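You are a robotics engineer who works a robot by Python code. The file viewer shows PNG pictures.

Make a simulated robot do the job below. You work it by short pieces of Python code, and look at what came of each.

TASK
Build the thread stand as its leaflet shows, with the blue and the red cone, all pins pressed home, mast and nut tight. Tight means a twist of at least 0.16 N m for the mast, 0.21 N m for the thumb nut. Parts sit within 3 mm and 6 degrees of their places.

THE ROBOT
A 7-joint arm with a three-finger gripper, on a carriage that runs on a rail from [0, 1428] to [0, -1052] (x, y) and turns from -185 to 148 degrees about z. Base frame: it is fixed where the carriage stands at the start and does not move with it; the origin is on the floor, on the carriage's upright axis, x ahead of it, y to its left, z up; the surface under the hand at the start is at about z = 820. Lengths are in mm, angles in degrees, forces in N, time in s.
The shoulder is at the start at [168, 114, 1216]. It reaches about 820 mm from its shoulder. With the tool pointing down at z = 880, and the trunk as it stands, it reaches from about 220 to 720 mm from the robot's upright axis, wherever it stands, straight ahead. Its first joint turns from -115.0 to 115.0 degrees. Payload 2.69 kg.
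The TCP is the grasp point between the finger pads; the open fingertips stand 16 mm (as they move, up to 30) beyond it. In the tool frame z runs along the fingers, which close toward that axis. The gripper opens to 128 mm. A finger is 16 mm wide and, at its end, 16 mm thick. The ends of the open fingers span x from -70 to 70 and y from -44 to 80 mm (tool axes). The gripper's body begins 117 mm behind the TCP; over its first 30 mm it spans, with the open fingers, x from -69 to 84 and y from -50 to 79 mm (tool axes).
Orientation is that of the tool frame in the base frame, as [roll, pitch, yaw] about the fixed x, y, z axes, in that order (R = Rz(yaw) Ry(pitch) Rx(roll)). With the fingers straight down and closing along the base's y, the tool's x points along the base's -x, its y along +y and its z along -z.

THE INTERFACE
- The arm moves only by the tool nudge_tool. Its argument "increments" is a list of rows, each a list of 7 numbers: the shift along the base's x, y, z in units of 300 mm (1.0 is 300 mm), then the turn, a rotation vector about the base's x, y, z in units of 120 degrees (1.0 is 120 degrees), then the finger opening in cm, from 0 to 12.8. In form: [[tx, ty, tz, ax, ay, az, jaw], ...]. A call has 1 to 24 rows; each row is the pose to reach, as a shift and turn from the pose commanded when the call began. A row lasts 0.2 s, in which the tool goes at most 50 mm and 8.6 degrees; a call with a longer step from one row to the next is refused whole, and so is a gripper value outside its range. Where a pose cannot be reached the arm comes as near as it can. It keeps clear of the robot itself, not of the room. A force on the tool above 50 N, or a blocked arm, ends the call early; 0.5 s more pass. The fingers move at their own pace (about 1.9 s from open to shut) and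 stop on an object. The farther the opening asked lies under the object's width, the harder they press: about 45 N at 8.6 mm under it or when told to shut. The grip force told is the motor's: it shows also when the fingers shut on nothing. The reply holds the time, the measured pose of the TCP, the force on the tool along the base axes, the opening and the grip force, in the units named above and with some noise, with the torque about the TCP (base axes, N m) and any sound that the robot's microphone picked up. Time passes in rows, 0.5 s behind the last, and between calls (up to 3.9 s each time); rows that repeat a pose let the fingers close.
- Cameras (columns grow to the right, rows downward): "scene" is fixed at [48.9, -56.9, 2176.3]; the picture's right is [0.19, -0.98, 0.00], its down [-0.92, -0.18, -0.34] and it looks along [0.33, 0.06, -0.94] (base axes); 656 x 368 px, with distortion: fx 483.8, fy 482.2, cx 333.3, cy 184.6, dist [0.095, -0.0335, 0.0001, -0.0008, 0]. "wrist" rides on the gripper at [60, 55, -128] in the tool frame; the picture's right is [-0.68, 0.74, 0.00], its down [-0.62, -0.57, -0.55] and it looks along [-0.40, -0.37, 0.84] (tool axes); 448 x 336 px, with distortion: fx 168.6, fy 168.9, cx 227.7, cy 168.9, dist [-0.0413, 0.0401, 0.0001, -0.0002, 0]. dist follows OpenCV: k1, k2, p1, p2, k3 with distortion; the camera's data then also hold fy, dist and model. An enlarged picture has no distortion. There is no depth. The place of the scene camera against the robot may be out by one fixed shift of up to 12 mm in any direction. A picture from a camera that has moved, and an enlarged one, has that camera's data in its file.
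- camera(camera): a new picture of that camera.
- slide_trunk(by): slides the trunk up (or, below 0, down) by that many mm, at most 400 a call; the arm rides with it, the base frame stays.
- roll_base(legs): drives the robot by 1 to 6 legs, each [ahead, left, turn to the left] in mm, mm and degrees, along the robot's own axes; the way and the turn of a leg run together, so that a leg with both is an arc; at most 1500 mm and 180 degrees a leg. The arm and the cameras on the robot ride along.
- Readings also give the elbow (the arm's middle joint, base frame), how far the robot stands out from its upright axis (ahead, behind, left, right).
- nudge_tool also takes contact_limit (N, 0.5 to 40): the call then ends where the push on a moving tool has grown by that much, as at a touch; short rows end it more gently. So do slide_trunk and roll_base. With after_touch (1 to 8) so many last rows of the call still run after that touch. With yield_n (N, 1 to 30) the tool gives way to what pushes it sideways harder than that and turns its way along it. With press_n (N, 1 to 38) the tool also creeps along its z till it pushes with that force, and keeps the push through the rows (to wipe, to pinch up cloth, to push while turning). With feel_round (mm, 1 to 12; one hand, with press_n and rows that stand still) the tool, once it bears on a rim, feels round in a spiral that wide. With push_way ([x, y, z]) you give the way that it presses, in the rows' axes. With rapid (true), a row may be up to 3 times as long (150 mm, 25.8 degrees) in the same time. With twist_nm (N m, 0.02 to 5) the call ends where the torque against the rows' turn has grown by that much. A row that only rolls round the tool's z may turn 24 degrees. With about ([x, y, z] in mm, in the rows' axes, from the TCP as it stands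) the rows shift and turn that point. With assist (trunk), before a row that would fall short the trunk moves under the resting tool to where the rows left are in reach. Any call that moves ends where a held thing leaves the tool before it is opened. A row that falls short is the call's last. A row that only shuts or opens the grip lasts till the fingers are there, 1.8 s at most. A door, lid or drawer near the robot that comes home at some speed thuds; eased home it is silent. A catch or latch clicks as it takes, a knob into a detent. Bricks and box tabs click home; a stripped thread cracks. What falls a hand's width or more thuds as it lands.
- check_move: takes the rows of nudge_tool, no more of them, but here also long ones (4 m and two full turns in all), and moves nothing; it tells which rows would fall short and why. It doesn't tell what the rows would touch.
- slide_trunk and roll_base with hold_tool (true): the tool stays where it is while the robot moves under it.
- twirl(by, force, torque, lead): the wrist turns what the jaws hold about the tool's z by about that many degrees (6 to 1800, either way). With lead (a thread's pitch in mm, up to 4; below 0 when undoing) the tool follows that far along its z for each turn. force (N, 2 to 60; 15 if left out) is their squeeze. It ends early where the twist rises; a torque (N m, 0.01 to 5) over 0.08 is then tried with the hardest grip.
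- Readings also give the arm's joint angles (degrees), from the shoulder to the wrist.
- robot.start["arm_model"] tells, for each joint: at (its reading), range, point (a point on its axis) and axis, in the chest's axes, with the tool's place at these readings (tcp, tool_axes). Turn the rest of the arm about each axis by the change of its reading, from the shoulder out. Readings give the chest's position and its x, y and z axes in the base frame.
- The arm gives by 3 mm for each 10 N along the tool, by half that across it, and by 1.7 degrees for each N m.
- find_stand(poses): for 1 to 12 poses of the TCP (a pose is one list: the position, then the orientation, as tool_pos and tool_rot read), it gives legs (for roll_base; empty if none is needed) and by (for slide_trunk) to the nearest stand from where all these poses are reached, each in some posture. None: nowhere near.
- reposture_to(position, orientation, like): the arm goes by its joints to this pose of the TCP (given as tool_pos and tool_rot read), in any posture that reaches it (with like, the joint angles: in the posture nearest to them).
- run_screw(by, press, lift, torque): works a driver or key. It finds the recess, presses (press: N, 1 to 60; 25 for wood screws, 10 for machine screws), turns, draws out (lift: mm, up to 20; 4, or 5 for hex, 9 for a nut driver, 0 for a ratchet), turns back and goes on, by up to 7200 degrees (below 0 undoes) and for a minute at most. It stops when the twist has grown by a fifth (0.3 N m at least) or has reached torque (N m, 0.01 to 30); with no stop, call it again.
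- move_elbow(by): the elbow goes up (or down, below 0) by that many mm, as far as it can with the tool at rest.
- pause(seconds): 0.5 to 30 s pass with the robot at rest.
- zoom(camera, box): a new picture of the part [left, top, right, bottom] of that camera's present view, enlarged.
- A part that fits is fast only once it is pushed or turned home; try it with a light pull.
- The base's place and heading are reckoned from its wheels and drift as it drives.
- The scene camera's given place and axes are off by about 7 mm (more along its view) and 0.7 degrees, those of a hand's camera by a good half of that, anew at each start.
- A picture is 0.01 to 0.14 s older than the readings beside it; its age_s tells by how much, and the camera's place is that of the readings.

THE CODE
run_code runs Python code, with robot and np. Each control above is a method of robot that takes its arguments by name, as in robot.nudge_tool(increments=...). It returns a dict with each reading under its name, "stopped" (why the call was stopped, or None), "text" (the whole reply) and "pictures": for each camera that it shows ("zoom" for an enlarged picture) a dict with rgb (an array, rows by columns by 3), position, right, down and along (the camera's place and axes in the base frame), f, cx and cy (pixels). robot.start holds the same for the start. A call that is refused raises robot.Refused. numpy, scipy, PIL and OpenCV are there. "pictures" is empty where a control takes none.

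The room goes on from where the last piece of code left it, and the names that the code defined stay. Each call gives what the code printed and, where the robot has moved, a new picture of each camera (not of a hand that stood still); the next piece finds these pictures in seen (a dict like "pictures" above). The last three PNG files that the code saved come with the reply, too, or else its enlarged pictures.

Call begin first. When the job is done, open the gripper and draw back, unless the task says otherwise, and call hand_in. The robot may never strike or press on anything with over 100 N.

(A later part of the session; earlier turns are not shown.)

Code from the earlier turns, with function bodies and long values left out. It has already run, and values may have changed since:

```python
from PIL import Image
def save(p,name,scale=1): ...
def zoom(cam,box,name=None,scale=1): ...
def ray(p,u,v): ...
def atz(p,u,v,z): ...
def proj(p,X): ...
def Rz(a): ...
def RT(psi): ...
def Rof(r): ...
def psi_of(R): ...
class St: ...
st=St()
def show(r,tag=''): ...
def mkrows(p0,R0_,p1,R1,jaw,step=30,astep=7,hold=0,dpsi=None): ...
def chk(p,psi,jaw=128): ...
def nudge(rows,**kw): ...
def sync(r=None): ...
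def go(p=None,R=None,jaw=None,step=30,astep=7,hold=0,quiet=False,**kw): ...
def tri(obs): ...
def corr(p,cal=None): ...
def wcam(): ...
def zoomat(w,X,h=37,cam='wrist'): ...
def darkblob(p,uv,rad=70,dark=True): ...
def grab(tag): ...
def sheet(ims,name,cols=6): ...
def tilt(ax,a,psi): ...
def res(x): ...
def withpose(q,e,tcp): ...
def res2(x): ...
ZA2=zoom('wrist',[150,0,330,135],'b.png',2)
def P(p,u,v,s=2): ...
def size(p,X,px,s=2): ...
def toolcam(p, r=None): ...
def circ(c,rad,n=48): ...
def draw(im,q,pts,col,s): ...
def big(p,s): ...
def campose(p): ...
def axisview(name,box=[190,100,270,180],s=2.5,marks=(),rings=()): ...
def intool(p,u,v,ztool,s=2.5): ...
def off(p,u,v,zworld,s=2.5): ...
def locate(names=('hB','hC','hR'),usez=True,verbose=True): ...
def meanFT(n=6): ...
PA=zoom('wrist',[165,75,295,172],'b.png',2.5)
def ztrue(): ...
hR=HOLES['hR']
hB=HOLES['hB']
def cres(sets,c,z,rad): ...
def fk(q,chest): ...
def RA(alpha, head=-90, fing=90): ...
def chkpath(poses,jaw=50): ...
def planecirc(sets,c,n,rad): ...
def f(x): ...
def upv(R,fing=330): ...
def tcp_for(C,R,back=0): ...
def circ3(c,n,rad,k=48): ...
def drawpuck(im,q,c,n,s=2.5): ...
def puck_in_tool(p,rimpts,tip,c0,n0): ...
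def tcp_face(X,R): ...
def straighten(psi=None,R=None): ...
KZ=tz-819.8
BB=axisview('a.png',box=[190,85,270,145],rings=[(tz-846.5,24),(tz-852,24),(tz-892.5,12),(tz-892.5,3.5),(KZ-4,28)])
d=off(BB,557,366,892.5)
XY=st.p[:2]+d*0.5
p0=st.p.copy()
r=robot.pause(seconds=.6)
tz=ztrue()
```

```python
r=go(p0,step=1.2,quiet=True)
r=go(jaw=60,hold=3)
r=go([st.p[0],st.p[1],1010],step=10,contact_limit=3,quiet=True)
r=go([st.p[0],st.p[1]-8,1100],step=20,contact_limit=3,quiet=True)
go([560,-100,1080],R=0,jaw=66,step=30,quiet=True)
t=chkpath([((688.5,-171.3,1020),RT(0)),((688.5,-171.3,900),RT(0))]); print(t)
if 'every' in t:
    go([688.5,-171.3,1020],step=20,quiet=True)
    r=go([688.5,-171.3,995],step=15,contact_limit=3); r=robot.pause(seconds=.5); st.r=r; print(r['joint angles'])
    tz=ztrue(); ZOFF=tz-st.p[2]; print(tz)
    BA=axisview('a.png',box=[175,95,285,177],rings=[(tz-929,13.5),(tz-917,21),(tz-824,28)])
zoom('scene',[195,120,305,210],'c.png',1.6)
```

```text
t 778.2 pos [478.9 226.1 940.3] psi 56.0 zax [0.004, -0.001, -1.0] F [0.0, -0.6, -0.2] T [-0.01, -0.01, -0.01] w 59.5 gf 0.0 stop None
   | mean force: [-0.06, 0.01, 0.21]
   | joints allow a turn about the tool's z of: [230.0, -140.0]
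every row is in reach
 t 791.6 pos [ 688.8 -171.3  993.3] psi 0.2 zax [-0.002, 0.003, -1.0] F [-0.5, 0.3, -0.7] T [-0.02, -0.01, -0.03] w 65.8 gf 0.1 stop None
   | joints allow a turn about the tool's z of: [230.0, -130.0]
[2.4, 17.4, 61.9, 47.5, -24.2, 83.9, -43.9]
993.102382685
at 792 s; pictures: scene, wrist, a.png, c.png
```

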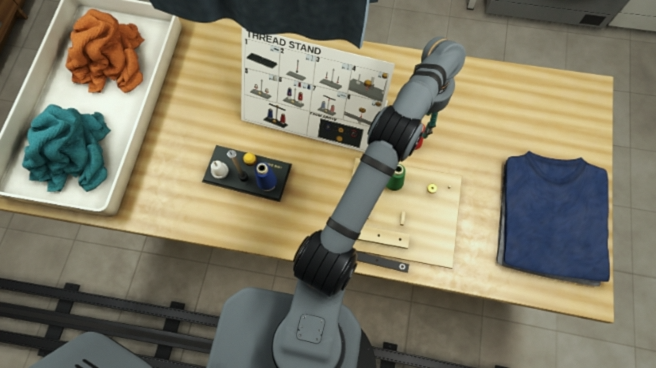

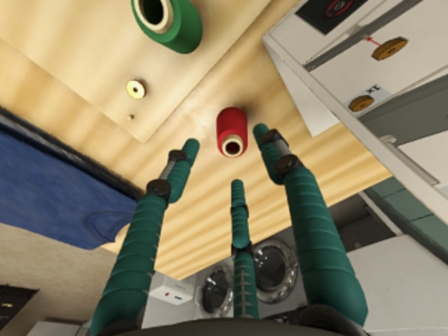

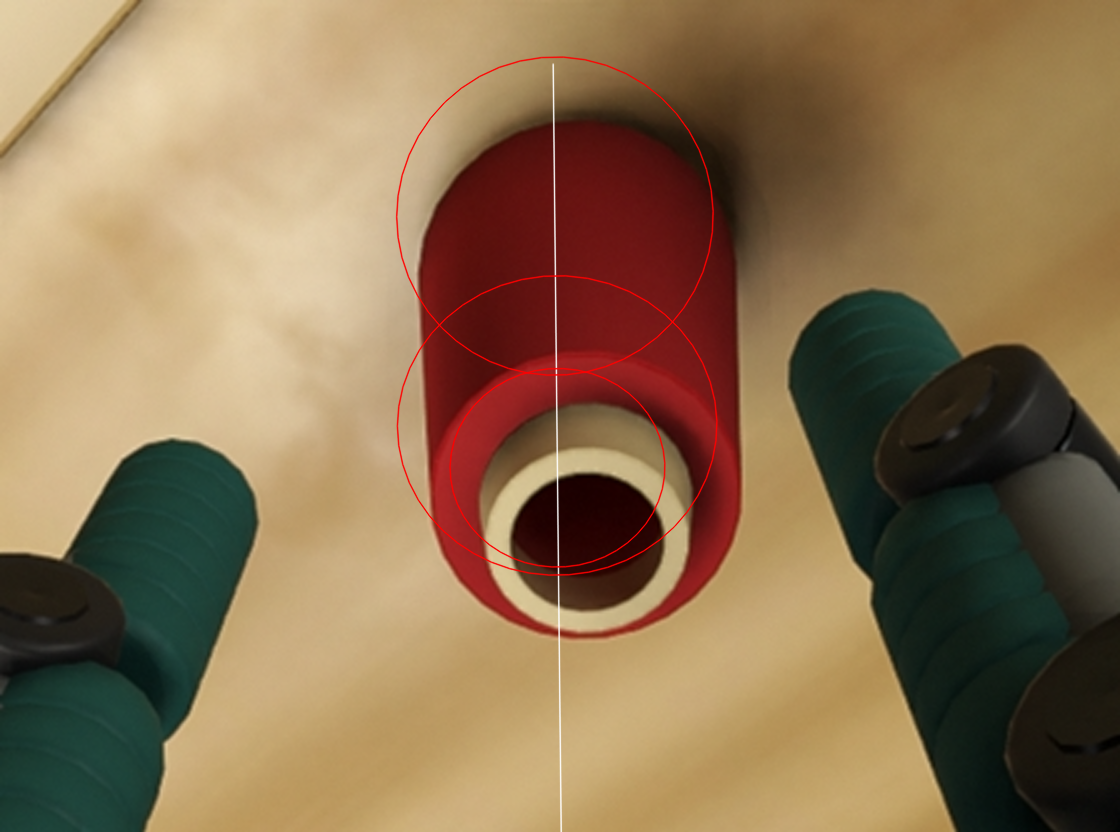

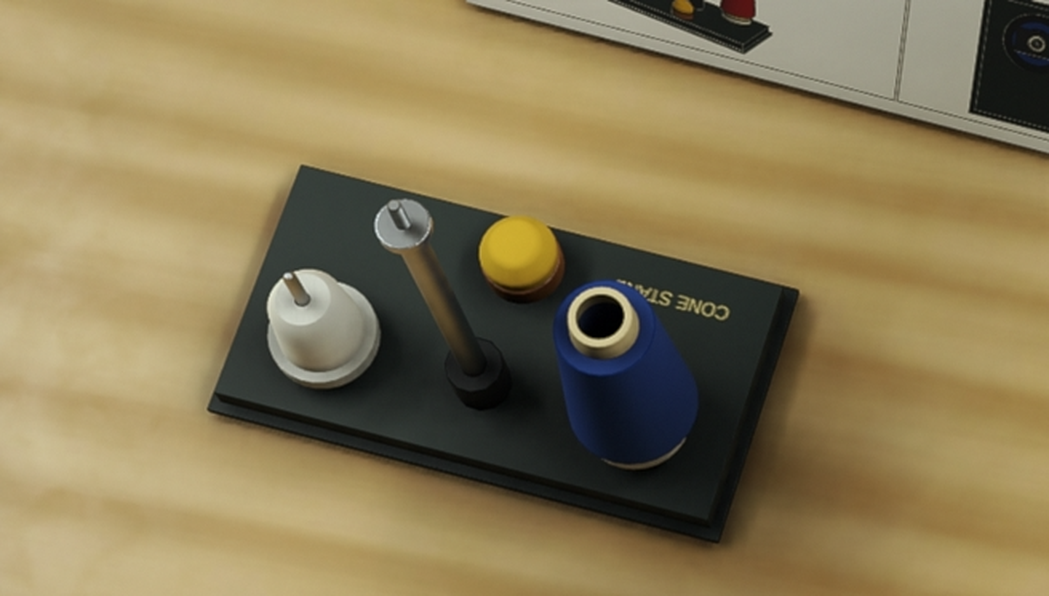

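```python
d=off(BA,588,541,929); print(d)
XY=st.p[:2]+d
t=chkpath([((*XY,975),RT(0)),((*XY,900),RT(0))]); print(t)
r=go([*XY,972],step=8,contact_limit=3); r=robot.pause(seconds=.5); st.r=r; print(r['joint angles'])
tz=ztrue(); ZOFF=tz-st.p[2]; print(tz)
BA=axisview('a.png',box=[175,95,285,177],rings=[(tz-929,13.5),(tz-917,21),(tz-824,28)])
```

```text
[ 9.99 -3.58]
every row is in reach
 t 793.6 pos [ 697.8 -175.5  970.7] psi 0.2 zax [-0.002, 0.002, -1.0] F [1.3, 0.7, 0.1] T [-0.02, 0.0, 0.04] w 65.8 gf 0.0 stop None
   | joints allow a turn about the tool's z of: [230.0, -130.0]
[4.7, 14.4, 67.2, 41.6, -24.5, 84.6, -43.5]
969.1893775599999
at 794 s; pictures: scene, wrist, a.png
```

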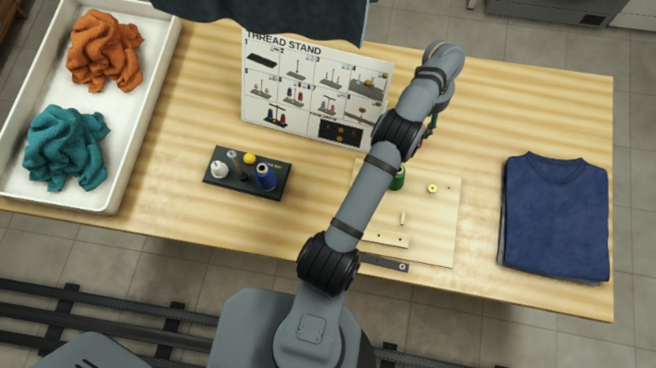

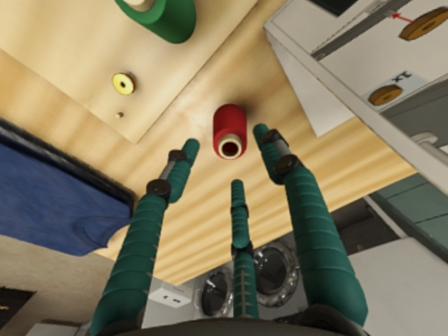

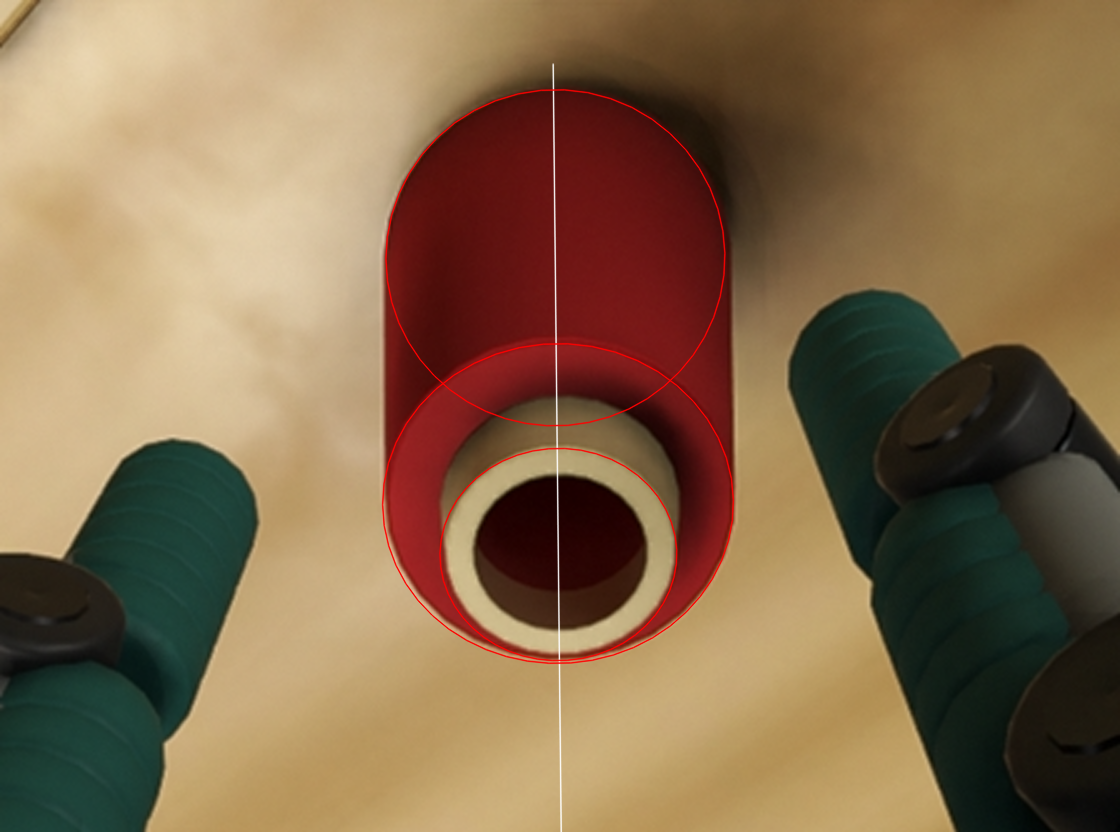

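```python
r=go([*XY,905-ZOFF],step=8,contact_limit=3); r=robot.pause(seconds=.5); st.r=r
tz=ztrue(); KZ=tz-819.8; print(tz)
go(jaw=54,hold=1,quiet=True); r=go(jaw=43,hold=3)
r=go([*XY,990],step=8,contact_limit=6); r=robot.pause(seconds=.7); st.r=r; show(r)
p=axisview('b.png',box=[155,105,305,217],rings=[(KZ-109.2,13.5),(KZ-97,21),(KZ-4,28)])
assert r['width']>44
go([640,-175,1070],step=20,quiet=True)
go([520,-100,1160],step=25,quiet=True)
go([hR[0]-1.6,hR[1],1160],R=-4,step=25,quiet=True)
r=go([hR[0]-1.6,hR[1],1100],step=15,contact_limit=3); r=robot.pause(seconds=.6); st.r=r; show(r)
tz=ztrue(); ZOFF=tz-st.p[2]; print(tz)
BB=axisview('a.png',box=[190,85,270,145],rings=[(tz-846.5,24),(tz-852,24),(tz-892.5,12),(tz-892.5,3.5),(KZ-4,28)])
```

```text
t 797.1 pos [ 698.8 -175.   906.7] psi 0.2 zax [-0.002, 0.003, -1.0] F [0.4, 0.5, -0.1] T [-0.04, -0.02, -0.02] w 65.8 gf 0.0 stop None
   | joints allow a turn about the tool's z of: [220.0, -140.0]
904.98947888
 t 799.8 pos [ 698.5 -175.   906.9] psi 0.2 zax [-0.002, 0.002, -1.0] F [0.4, -0.4, 0.5] T [0.02, 0.0, 0.0] w 47.5 gf 18.2 stop None
   | mean force: [-0.19, 0.01, 0.03]
   | joints allow a turn about the tool's z of: [220.0, -140.0]
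 t 803.6 pos [ 699.6 -174.8  989.5] psi 0.2 zax [-0.002, 0.002, -1.0] F [0.3, -0.3, -0.6] T [0.01, 0.02, -0.01] w 47.5 gf 17.6 stop None
   | joints allow a turn about the tool's z of: [230.0, -130.0]
 t 804.3 pos [ 699.5 -175.   989.3] psi 0.2 zax [-0.002, 0.002, -1.0] F [0.2, 0.5, -0.7] T [-0.03, 0.0, 0.02] w 47.5 gf 17.4 stop None
   | mean force: [0.12, 0.0, -0.64]
 t 816.0 pos [ 489.6  370.1 1097.8] psi -3.7 zax [0.004, 0.008, -1.0] F [0.4, -0.8, -0.8] T [-0.03, -0.02, 0.01] w 47.5 gf 17.1 stop None
   | joints allow a turn about the tool's z of: [170.0, -200.0]
 t 816.6 pos [ 489.6  370.1 1097.5] psi -3.7 zax [0.004, 0.008, -1.0] F [0.0, 0.9, -0.8] T [0.0, -0.01, 0.0] w 47.5 gf 17.3 stop None
   | mean force: [0.21, 0.02, -0.87]
1096.53001326
at 817 s; pictures: scene, wrist, b.png, a.png
```

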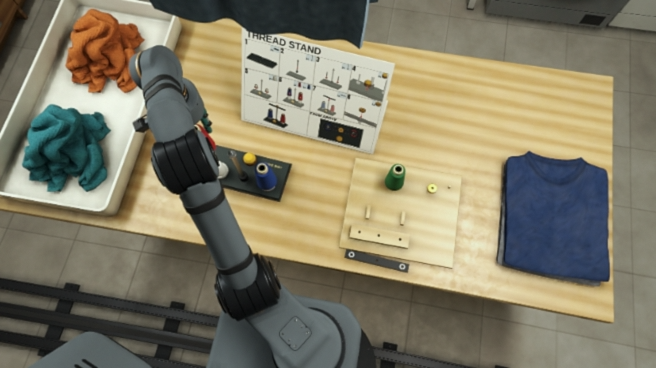

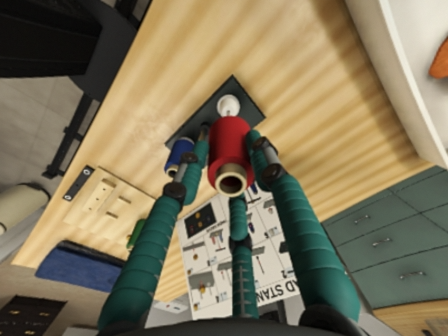

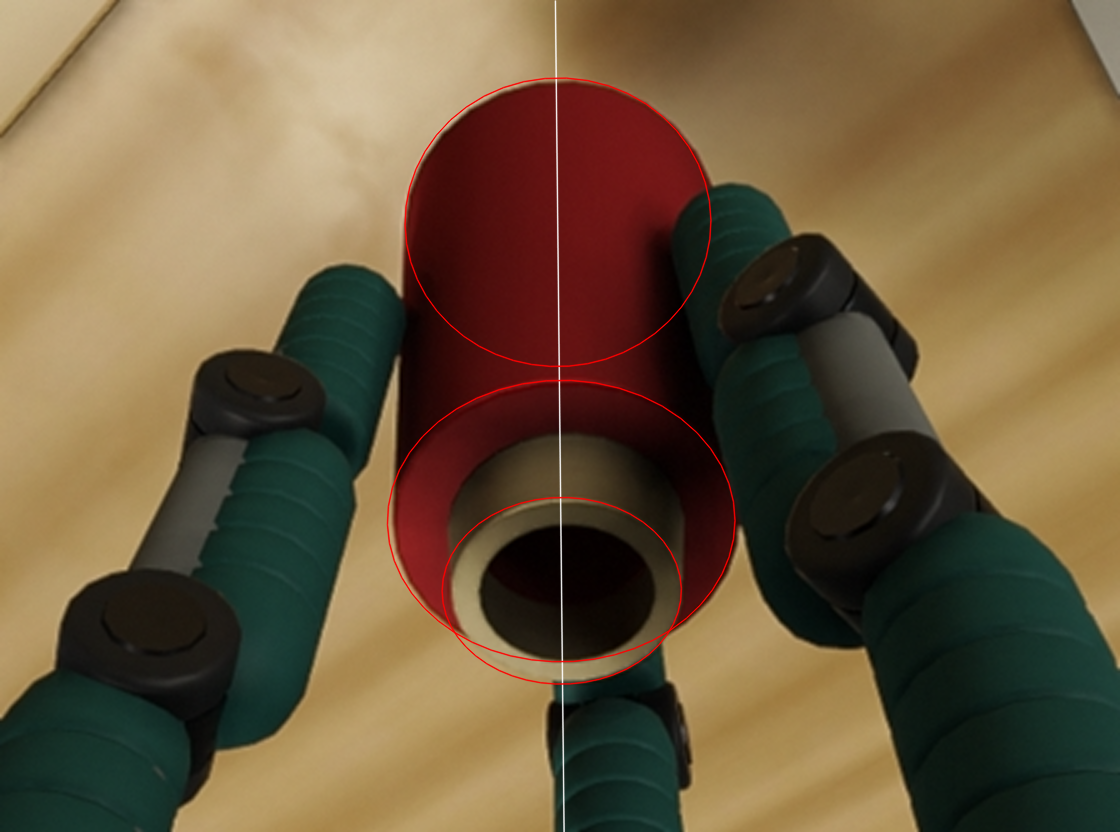

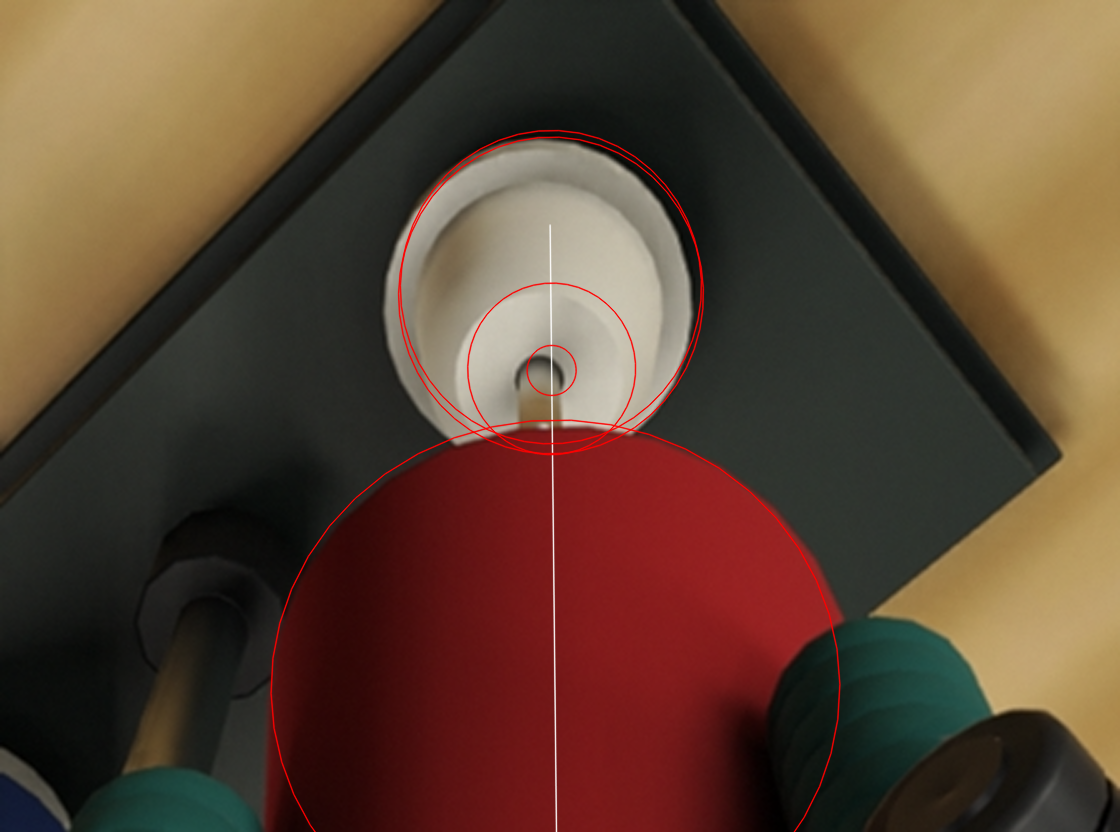

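```python
d=off(BB,540,378,892.5)+204*np.array([0.004,0.007]); print(d)
XY=st.p[:2]+d
straighten(-4)
r=go([*XY,1060],step=12,contact_limit=3,quiet=True); r=robot.pause(seconds=.6); st.r=r; show(r)
tz=ztrue(); ZOFF=tz-st.p[2]
BB=axisview('a.png',box=[190,85,270,145],rings=[(tz-846.5,24),(tz-852,24),(tz-892.5,12),(KZ-4,28)])
r=go([*XY,1014],step=12,contact_limit=3,quiet=True)
r=go([*XY,957],step=3,contact_limit=4)
if not r['stopped']: r=go([*XY,932],step=1.2,contact_limit=4)
r=robot.pause(seconds=.6); st.r=r; show(r); tz=ztrue(); print('cone bottom',tz-KZ)
p=axisview('b.png',box=[155,105,305,217],rings=[(KZ-109.2,13.5),(KZ-97,21),(KZ-4,28)])
```

```text
[ 0.43 -0.45]
 t 819.8 pos [ 490.3  370.6 1058.6] psi -4.2 zax [-0.002, -0.003, -1.0] F [-0.1, 0.0, 0.1] T [-0.02, 0.03, 0.0] w 47.5 gf 17.4 stop None
   | mean force: [0.17, -0.08, -0.84]
 t 826.1 pos [490.4 369.7 955.3] psi -4.3 zax [-0.004, -0.003, -1.0] F [0.7, 0.1, -1.3] T [-0.01, -0.02, -0.04] w 47.5 gf 17.4 stop None
   | joints allow a turn about the tool's z of: [160.0, -210.0]
STOP t 829.3 pos [491.1 370.1 943.1] psi -4.2 zax [-0.002, -0.002, -1.0] F [0.0, 1.0, -0.1] T [0.0, 0.01, 0.0] w 47.5 gf 17.5 stop stopped in row 14: the force on the tool changed by as much as was asked; the commanded pose now lies on the row's line, as far along as the tool got
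   | joints allow a turn about the tool's z of: [160.0, -210.0]
   | stopped in row 14: the force on the tool changed by as much as was asked; the commanded pose now lies on the row's line, as far along as the tool got
 t 829.9 pos [491.1 370.1 943.1] psi -4.2 zax [-0.002, -0.002, -1.0] F [0.3, 0.5, 0.7] T [0.05, -0.04, -0.03] w 47.5 gf 17.4 stop None
   | mean force: [0.05, -0.25, 0.77]
cone bottom 856.8668104399999
at 830 s; pictures: scene, wrist, a.png, b.png
```

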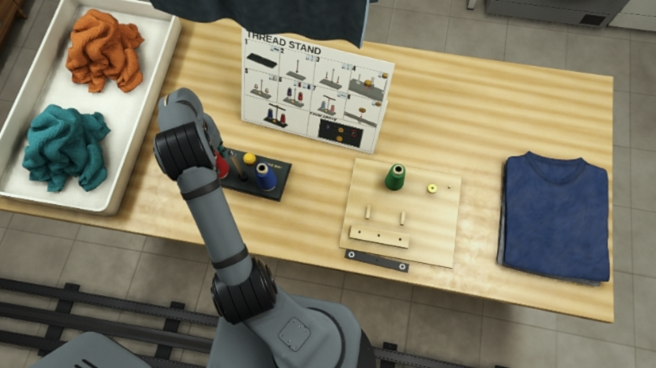

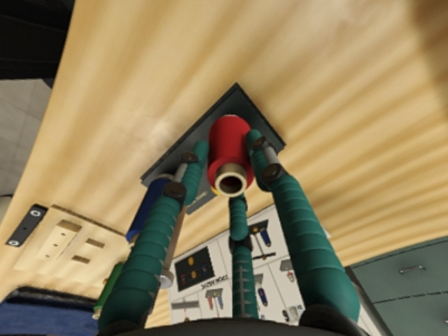

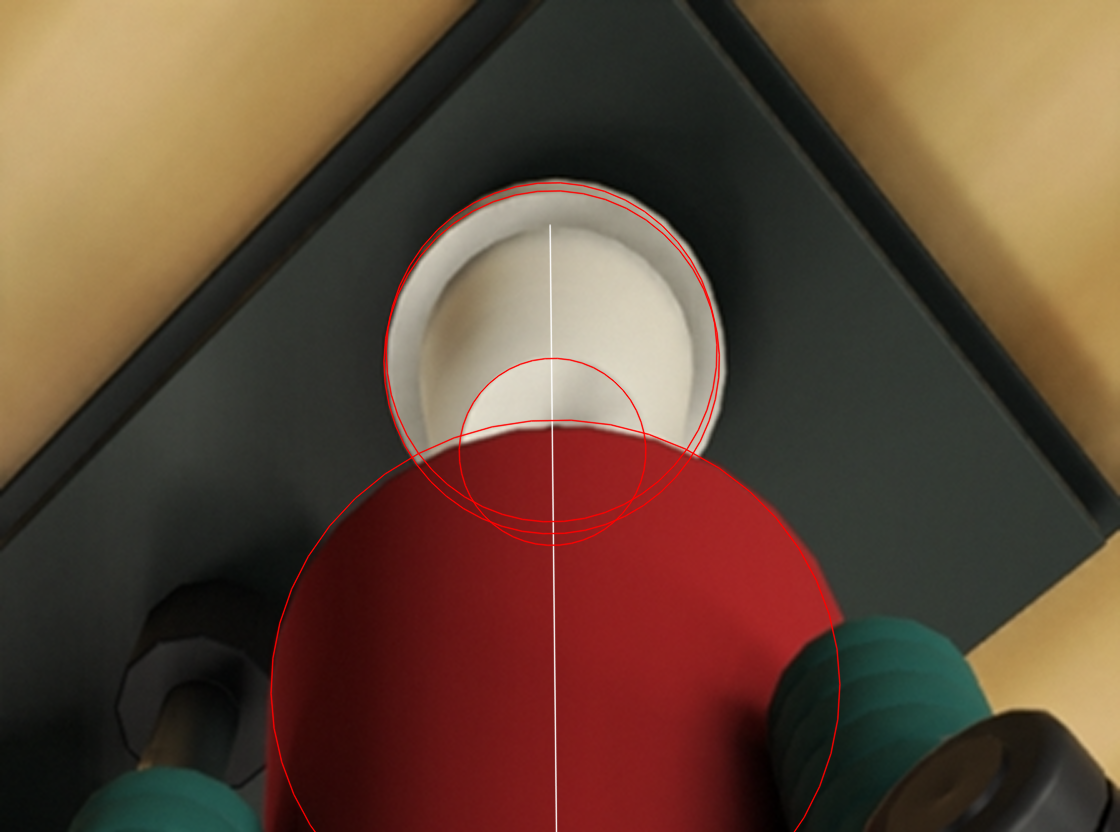

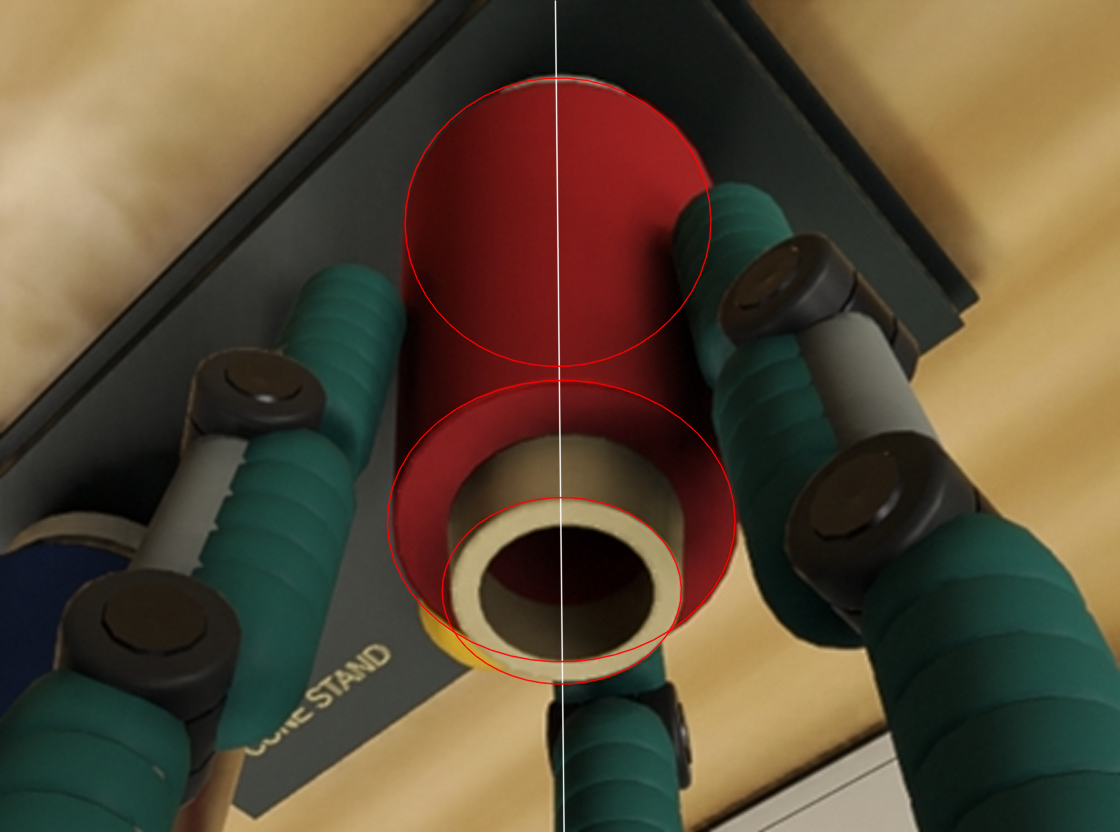

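```python
r=go(jaw=60,hold=3)
r=go([st.p[0],st.p[1],1010],step=10,contact_limit=3,quiet=True)
r=go([st.p[0],st.p[1]+8,1110],step=20,contact_limit=3,quiet=True)
go([430,60,1110],R=50,step=30,quiet=True)
go([430,60,1000],R=100,step=25,quiet=True)
r=go([430,60,900],step=15,contact_limit=3); r=robot.pause(seconds=.6); st.r=r; print(r['joint angles'])
w=wcam(); print(proj(corr(w),hB+[0,0,15]),proj(corr(w),hR+[0,0,15]))
p=zoomat(w,hB+[0,0,15],h=36); im=big(p,2.5)
for z,rad in [(846.5,24),(852.5,24),(856.3,23),(862.3,28)]: draw(im,corr(p),circ([hB[0],hB[1],z],rad),(255,0,0),2.5)
Image.fromarray(im).save('a.png'); save(p,'b.png',2.5)
```

```text
t 831.1 pos [491.1 370.1 943.1] psi -4.2 zax [-0.002, -0.002, -1.0] F [-0.8, 0.4, -0.4] T [0.0, 0.02, -0.01] w 60.1 gf 0.1 stop None
   | mean force: [-0.09, 0.12, -0.07]
   | joints allow a turn about the tool's z of: [160.0, -210.0]
 t 847.8 pos [429.4  60.2 899.6] psi 100.2 zax [0.005, -0.001, -1.0] F [0.1, 0.0, -1.2] T [-0.01, -0.02, -0.02] w 60.1 gf 0.0 stop None
   | joints allow a turn about the tool's z of: [360.0, -230.0]
[-30.4, 36.1, 39.6, 143.1, 1.6, -3.3, -105.6]
[255.85 235.95] [281.66 271.81]
at 848 s; pictures: scene, wrist, a.png, b.png
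```

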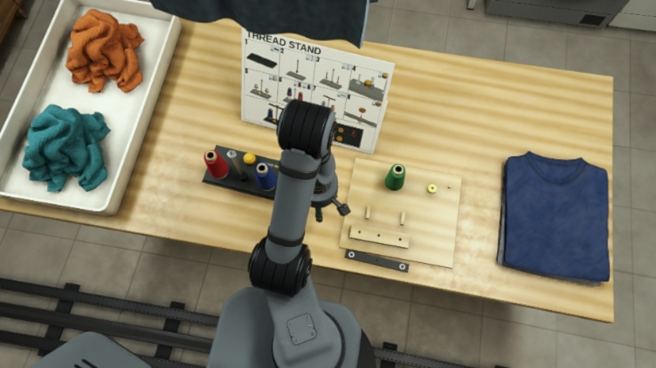

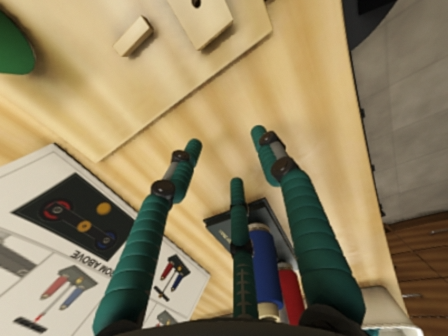

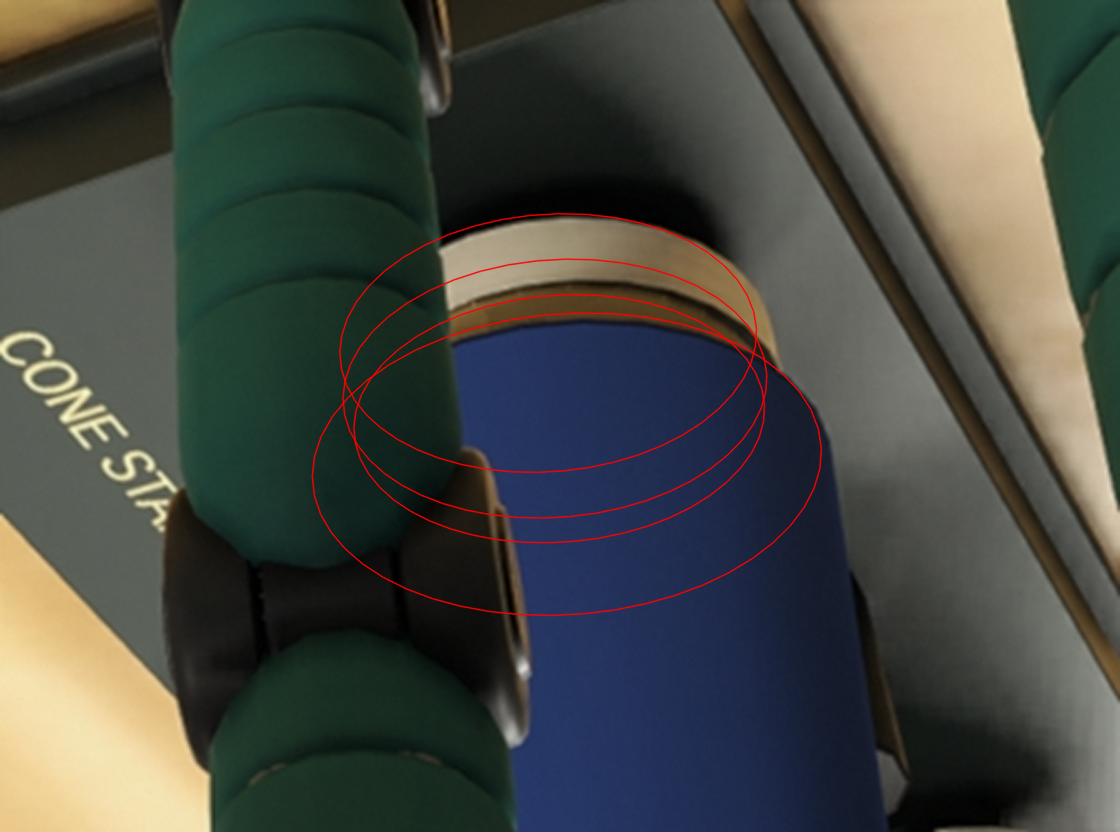

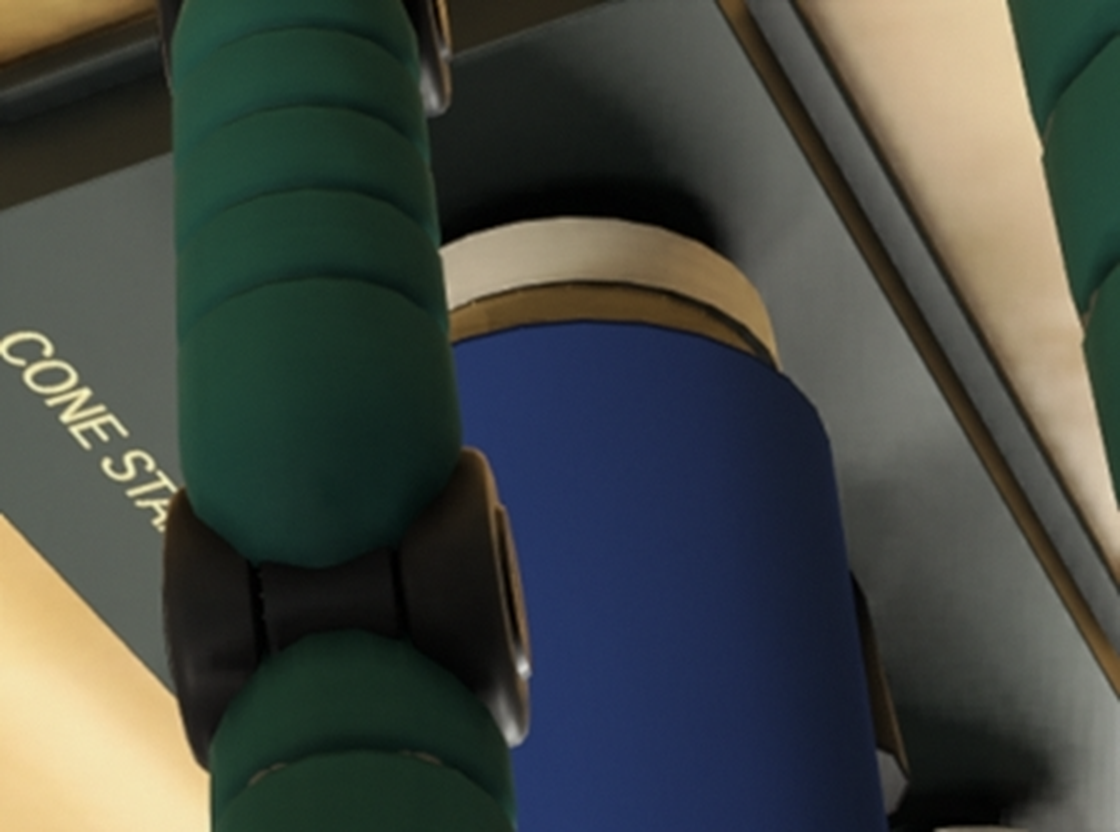

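```python
go([430,60,980],step=20,quiet=True)
print(chkpath([((340,-110,980),RT(45)),((325,-123,930),RT(0)),((305,-123,850),RT(0))]))
r=go([360,-110,980],R=45,step=20); r=robot.pause(seconds=.6); st.r=r; print(r['joint angles'],r['trunk travel left (down, up)'])
w=wcam(); print([proj(corr(w),X).round() for X in [(322,-40,828),(315,-210,828)]])
RA1=zoomat(w,[320,-123,828],h=100); save(RA1,'a.png',2.5)
```

```text
every row is in reach
 t 852.1 pos [ 359.4 -111.9  980.4] psi 44.9 zax [0.002, -0.0, -1.0] F [-0.5, 0.8, 0.6] T [0.06, -0.01, 0.0] w 60.1 gf 0.0 stop None
   | joints allow a turn about the tool's z of: [270.0, -80.0]
[-34.6, 84.7, 23.9, 135.2, -5.9, 23.9, -101.3] [-832.0, 158.0]
[array([275.,  97.]), array([167.,  87.])]
at 853 s; pictures: scene, wrist, a.png
```

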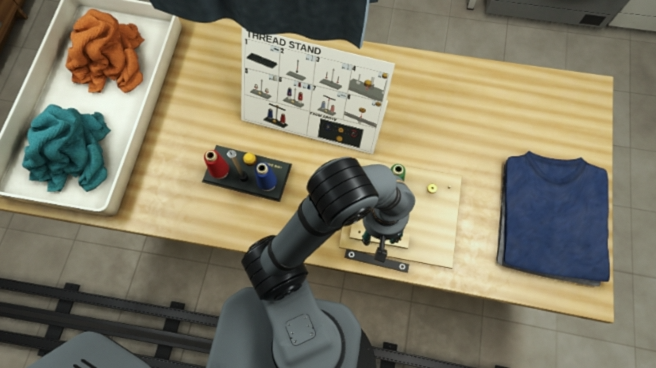

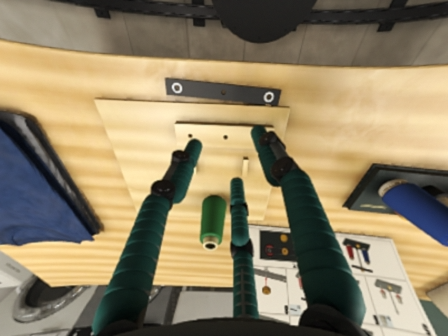

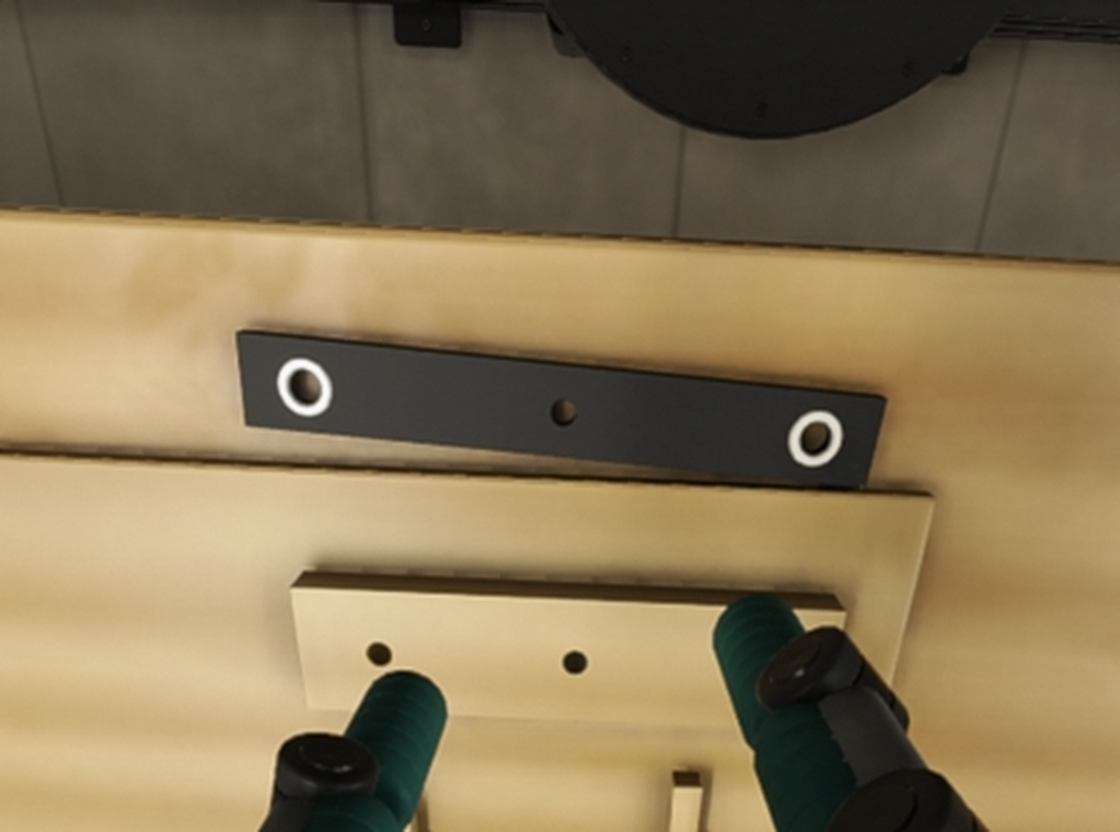

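```python
for n,uv,z in [('c1',(237,334),828),('c2',(246,425),828),('c3',(866,486),828),('c4',(886,400),828),('eyeA',(304,387),829),('hole',(564,412),828),('eyeB',(815,438),829),('board1',(20,453),828),('board2',(560,476),828),('board3',(933,495),828),('edge1',(100,212),820),('edge2',(600,237),820),('edge3',(1100,261),820)]:
    print(n,atz(*P(RA1,*uv,2.5),z))
print(tri([P(RA1,564,412,2.5),P(ZA2,233,218),P(PA,128,311,2.5)]))
print(tri([P(RA1,815,438,2.5),P(ZA2,377,56),P(PA,378,66,2.5)]))
print('hole dia',size(RA1,np.array([319,-123,828.]),26,2.5))
```

```text
c1 [ 303.2  -210.95  828.  ]
c2 [ 326.12 -212.1   828.  ]
c3 [334.02 -32.96 828.  ]
c4 [310.92 -32.34 828.  ]
eyeA [ 315.28 -194.13  829.  ]
hole [ 318.35 -121.95  828.  ]
eyeB [321.54 -50.49 829.  ]
board1 [ 336.86 -278.7   828.  ]
board2 [ 335.6  -122.54  828.  ]
board3 [335.58 -12.78 828.  ]
edge1 [ 277.38 -244.91  820.  ]
edge2 [ 276.69 -114.08  820.  ]
edge3 [275.76  19.12 820.  ]
(array([ 318.72, -122.61,  828.49]), [0.8, 0.61, 0.57])
(array([322. , -51. , 828.6]), [0.71, 0.63, 0.46])
hole dia 7.327401451357221
at 853 s; pictures: none, as the robot has not moved
```

```python
PSIB=87.5
print(chkpath([((330,-122,960),RT(PSIB)),((303,-121.4,900),RT(PSIB)),((303,-121.4,856),RT(PSIB)),((287,-121,856),RT(PSIB)),((307,-121,849),RT(PSIB))],40))
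r=go([330,-122,960],R=PSIB,jaw=40,step=12,astep=5); print(r['joint angles'])
r=go([303,-121.4,930],step=8,contact_limit=3); print(r['joint angles'])
r=go([303,-121.4,875],step=6,contact_limit=3); r=robot.pause(seconds=.6); st.r=r; print(r['joint angles'],r['trunk travel left (down, up)'])
tz=ztrue(); ZOFF=tz-st.p[2]; print(tz)
def fingers_overlay(im,q,jaw,z,col=(0,255,255),s=2.5):
    for ang in [90,210,330]:
        c=(jaw/2+8)*np.array([np.cos(np.radians(ang)),np.sin(np.radians(ang))])
        draw(im,q,circ([c[0],c[1],z],8),col,s)
p=zoom('wrist',[160,95,310,207]); im=big(p,2.5); fingers_overlay(im,toolcam(p),40,tz-828); Image.fromarray(im).save('a.png'); RB=p
```

```text
every row is in reach
 t 854.9 pos [ 329.4 -121.3  959. ] psi 87.5 zax [0.005, -0.004, -1.0] F [0.1, -0.9, -0.1] T [-0.02, -0.03, -0.01] w 39.7 gf 0.1 stop None
   | joints allow a turn about the tool's z of: [320.0, -30.0]
[-32.7, 89.8, 25.3, 139.6, -3.7, 17.0, -149.2]
 t 856.9 pos [ 302.7 -121.2  930.1] psi 87.2 zax [0.005, -0.005, -1.0] F [-0.2, -0.6, -0.6] T [0.01, -0.02, -0.01] w 39.7 gf 0.0 stop None
   | joints allow a turn about the tool's z of: [340.0, -30.0]
[-33.6, 96.1, 31.4, 143.0, 0.4, 6.1, -153.0]
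 t 859.6 pos [ 301.5 -121.5  875. ] psi 87.4 zax [0.005, -0.004, -1.0] F [-1.3, 0.0, -1.1] T [0.03, 0.01, -0.02] w 39.7 gf 0.1 stop None
   | joints allow a turn about the tool's z of: [360.0, -190.0]
[-45.9, 106.9, 45.6, 133.0, 6.7, 1.2, -155.5] [-828.0, 162.0]
873.713783255
at 860 s; pictures: scene, wrist, a.png
```

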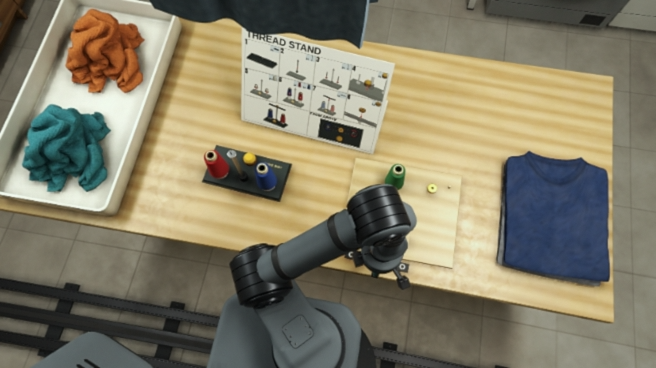

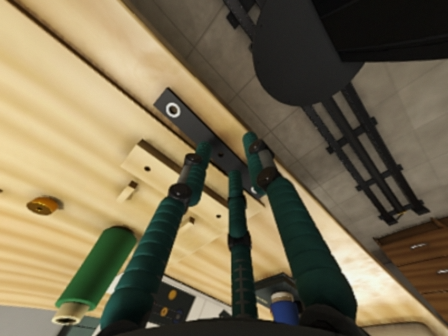

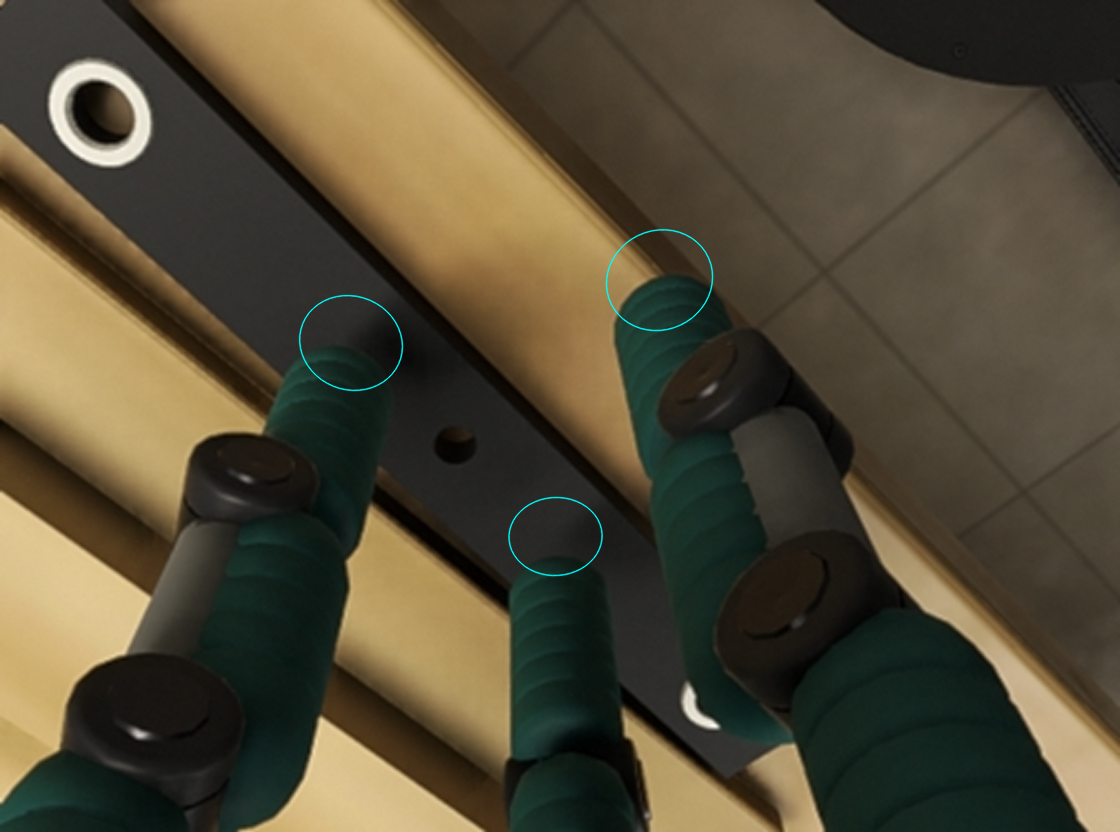

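```python
r=go([303.5,-121.4,864],step=3,contact_limit=3,quiet=True)
r=go([303.5,-121.4,852],step=0.8,contact_limit=2.5); print('touch',ztrue())
r=go(st.p+[0,0,-1.5],step=0.5,hold=3)
r=go(st.p+[-8,0.3,0],step=1.2,hold=2)
p=zoom('wrist',[160,95,310,207]); save(p,'a.png',2.5)
print('hole',intool(p,455,445,28.5))
```

```text
STOP t 863.9 pos [ 303.8 -121.6  858.2] psi 87.4 zax [0.005, -0.004, -1.0] F [0.6, 0.2, 0.5] T [-0.01, -0.02, -0.03] w 39.7 gf 0.0 stop stopped in row 10: the force on the tool changed by as much as was asked; the commanded pose now lies on the row's line, as far along as the tool got
   | joints allow a turn about the tool's z of: [360.0, -190.0]
   | stopped in row 10: the force on the tool changed by as much as was asked; the commanded pose now lies on the row's line, as far along as the tool got
touch 856.7657403249999
 t 865.1 pos [ 303.8 -121.5  858. ] psi 87.4 zax [0.005, -0.004, -1.0] F [-0.7, -0.1, 2.0] T [0.09, -0.02, 0.03] w 39.7 gf 0.1 stop None
   | mean force: [-0.33, -0.01, 2.54]
   | joints allow a turn about the tool's z of: [360.0, -190.0]
 t 867.0 pos [ 294.5 -122.5  858.4] psi 87.4 zax [0.007, -0.002, -1.0] F [0.6, 0.6, 4.9] T [0.12, -0.14, -0.02] w 39.7 gf 0.1 stop None
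   | mean force: [1.25, 0.35, 4.56]
   | joints allow a turn about the tool's z of: [360.0, -190.0]
hole [ 6.67 -7.31 28.5 ]
at 867 s; pictures: scene, wrist, a.png
```

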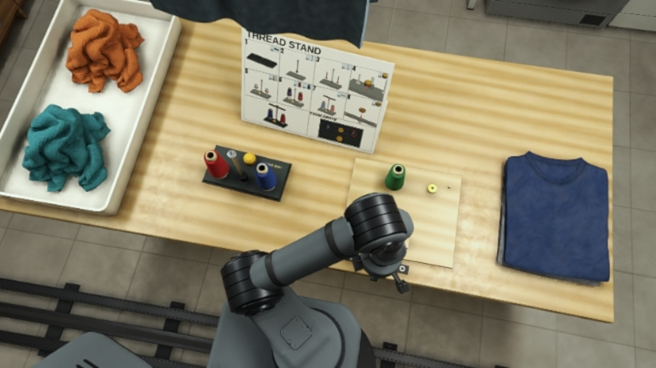

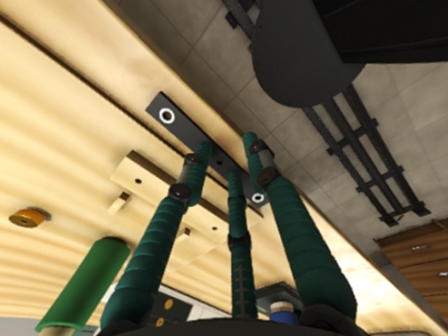

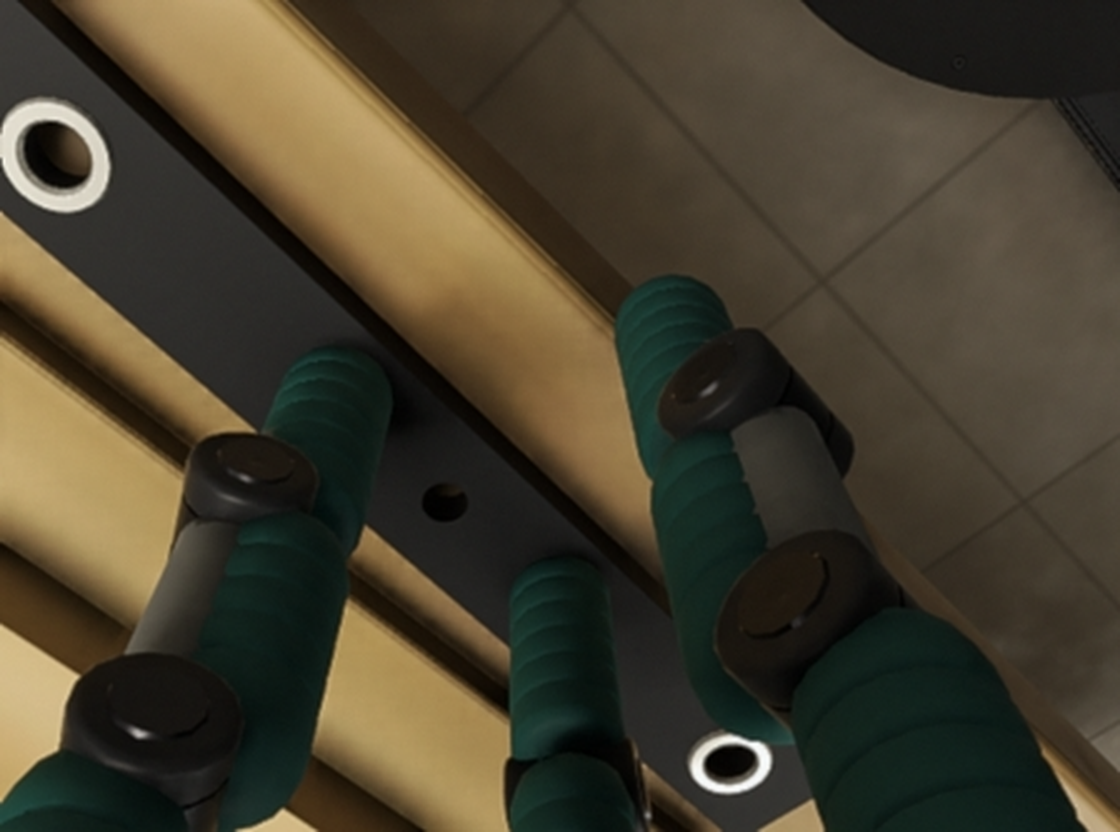

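```python
print('hole',intool(p,445,502,28.5))
r=go(st.p+[-8,0.3,0],step=1.2,hold=2)
r=go(st.p+[0,0,6],step=1.5,quiet=True)
r=go(st.p+[20,0,16],jaw=46,step=4,contact_limit=3); r=robot.pause(seconds=.6); st.r=r; print(r['joint angles'])
tz=ztrue(); ZOFF=tz-st.p[2]; print(tz)
p=zoom('wrist',[150,85,320,212]); im=big(p,2.5); fingers_overlay(im,toolcam(p),46,tz-828); Image.fromarray(im).save('a.png'); RB=p
```

```text
hole [  0.53 -15.27  28.5 ]
 t 868.9 pos [ 288.2 -123.6  857.2] psi 87.3 zax [0.007, -0.0, -1.0] F [1.7, 0.5, 5.3] T [0.06, -0.14, -0.08] w 39.7 gf 0.5 stop None
   | mean force: [1.13, -0.06, 5.08]
   | joints allow a turn about the tool's z of: [360.0, -180.0]
 t 872.2 pos [ 306.5 -120.6  879.3] psi 87.3 zax [0.005, -0.005, -1.0] F [0.3, 0.0, -0.8] T [-0.02, -0.01, -0.01] w 45.7 gf 0.1 stop None
   | joints allow a turn about the tool's z of: [360.0, -190.0]
[-46.7, 106.6, 45.0, 132.1, 2.8, 2.9, -151.3]
877.684075725
at 873 s; pictures: scene, wrist, a.png
```

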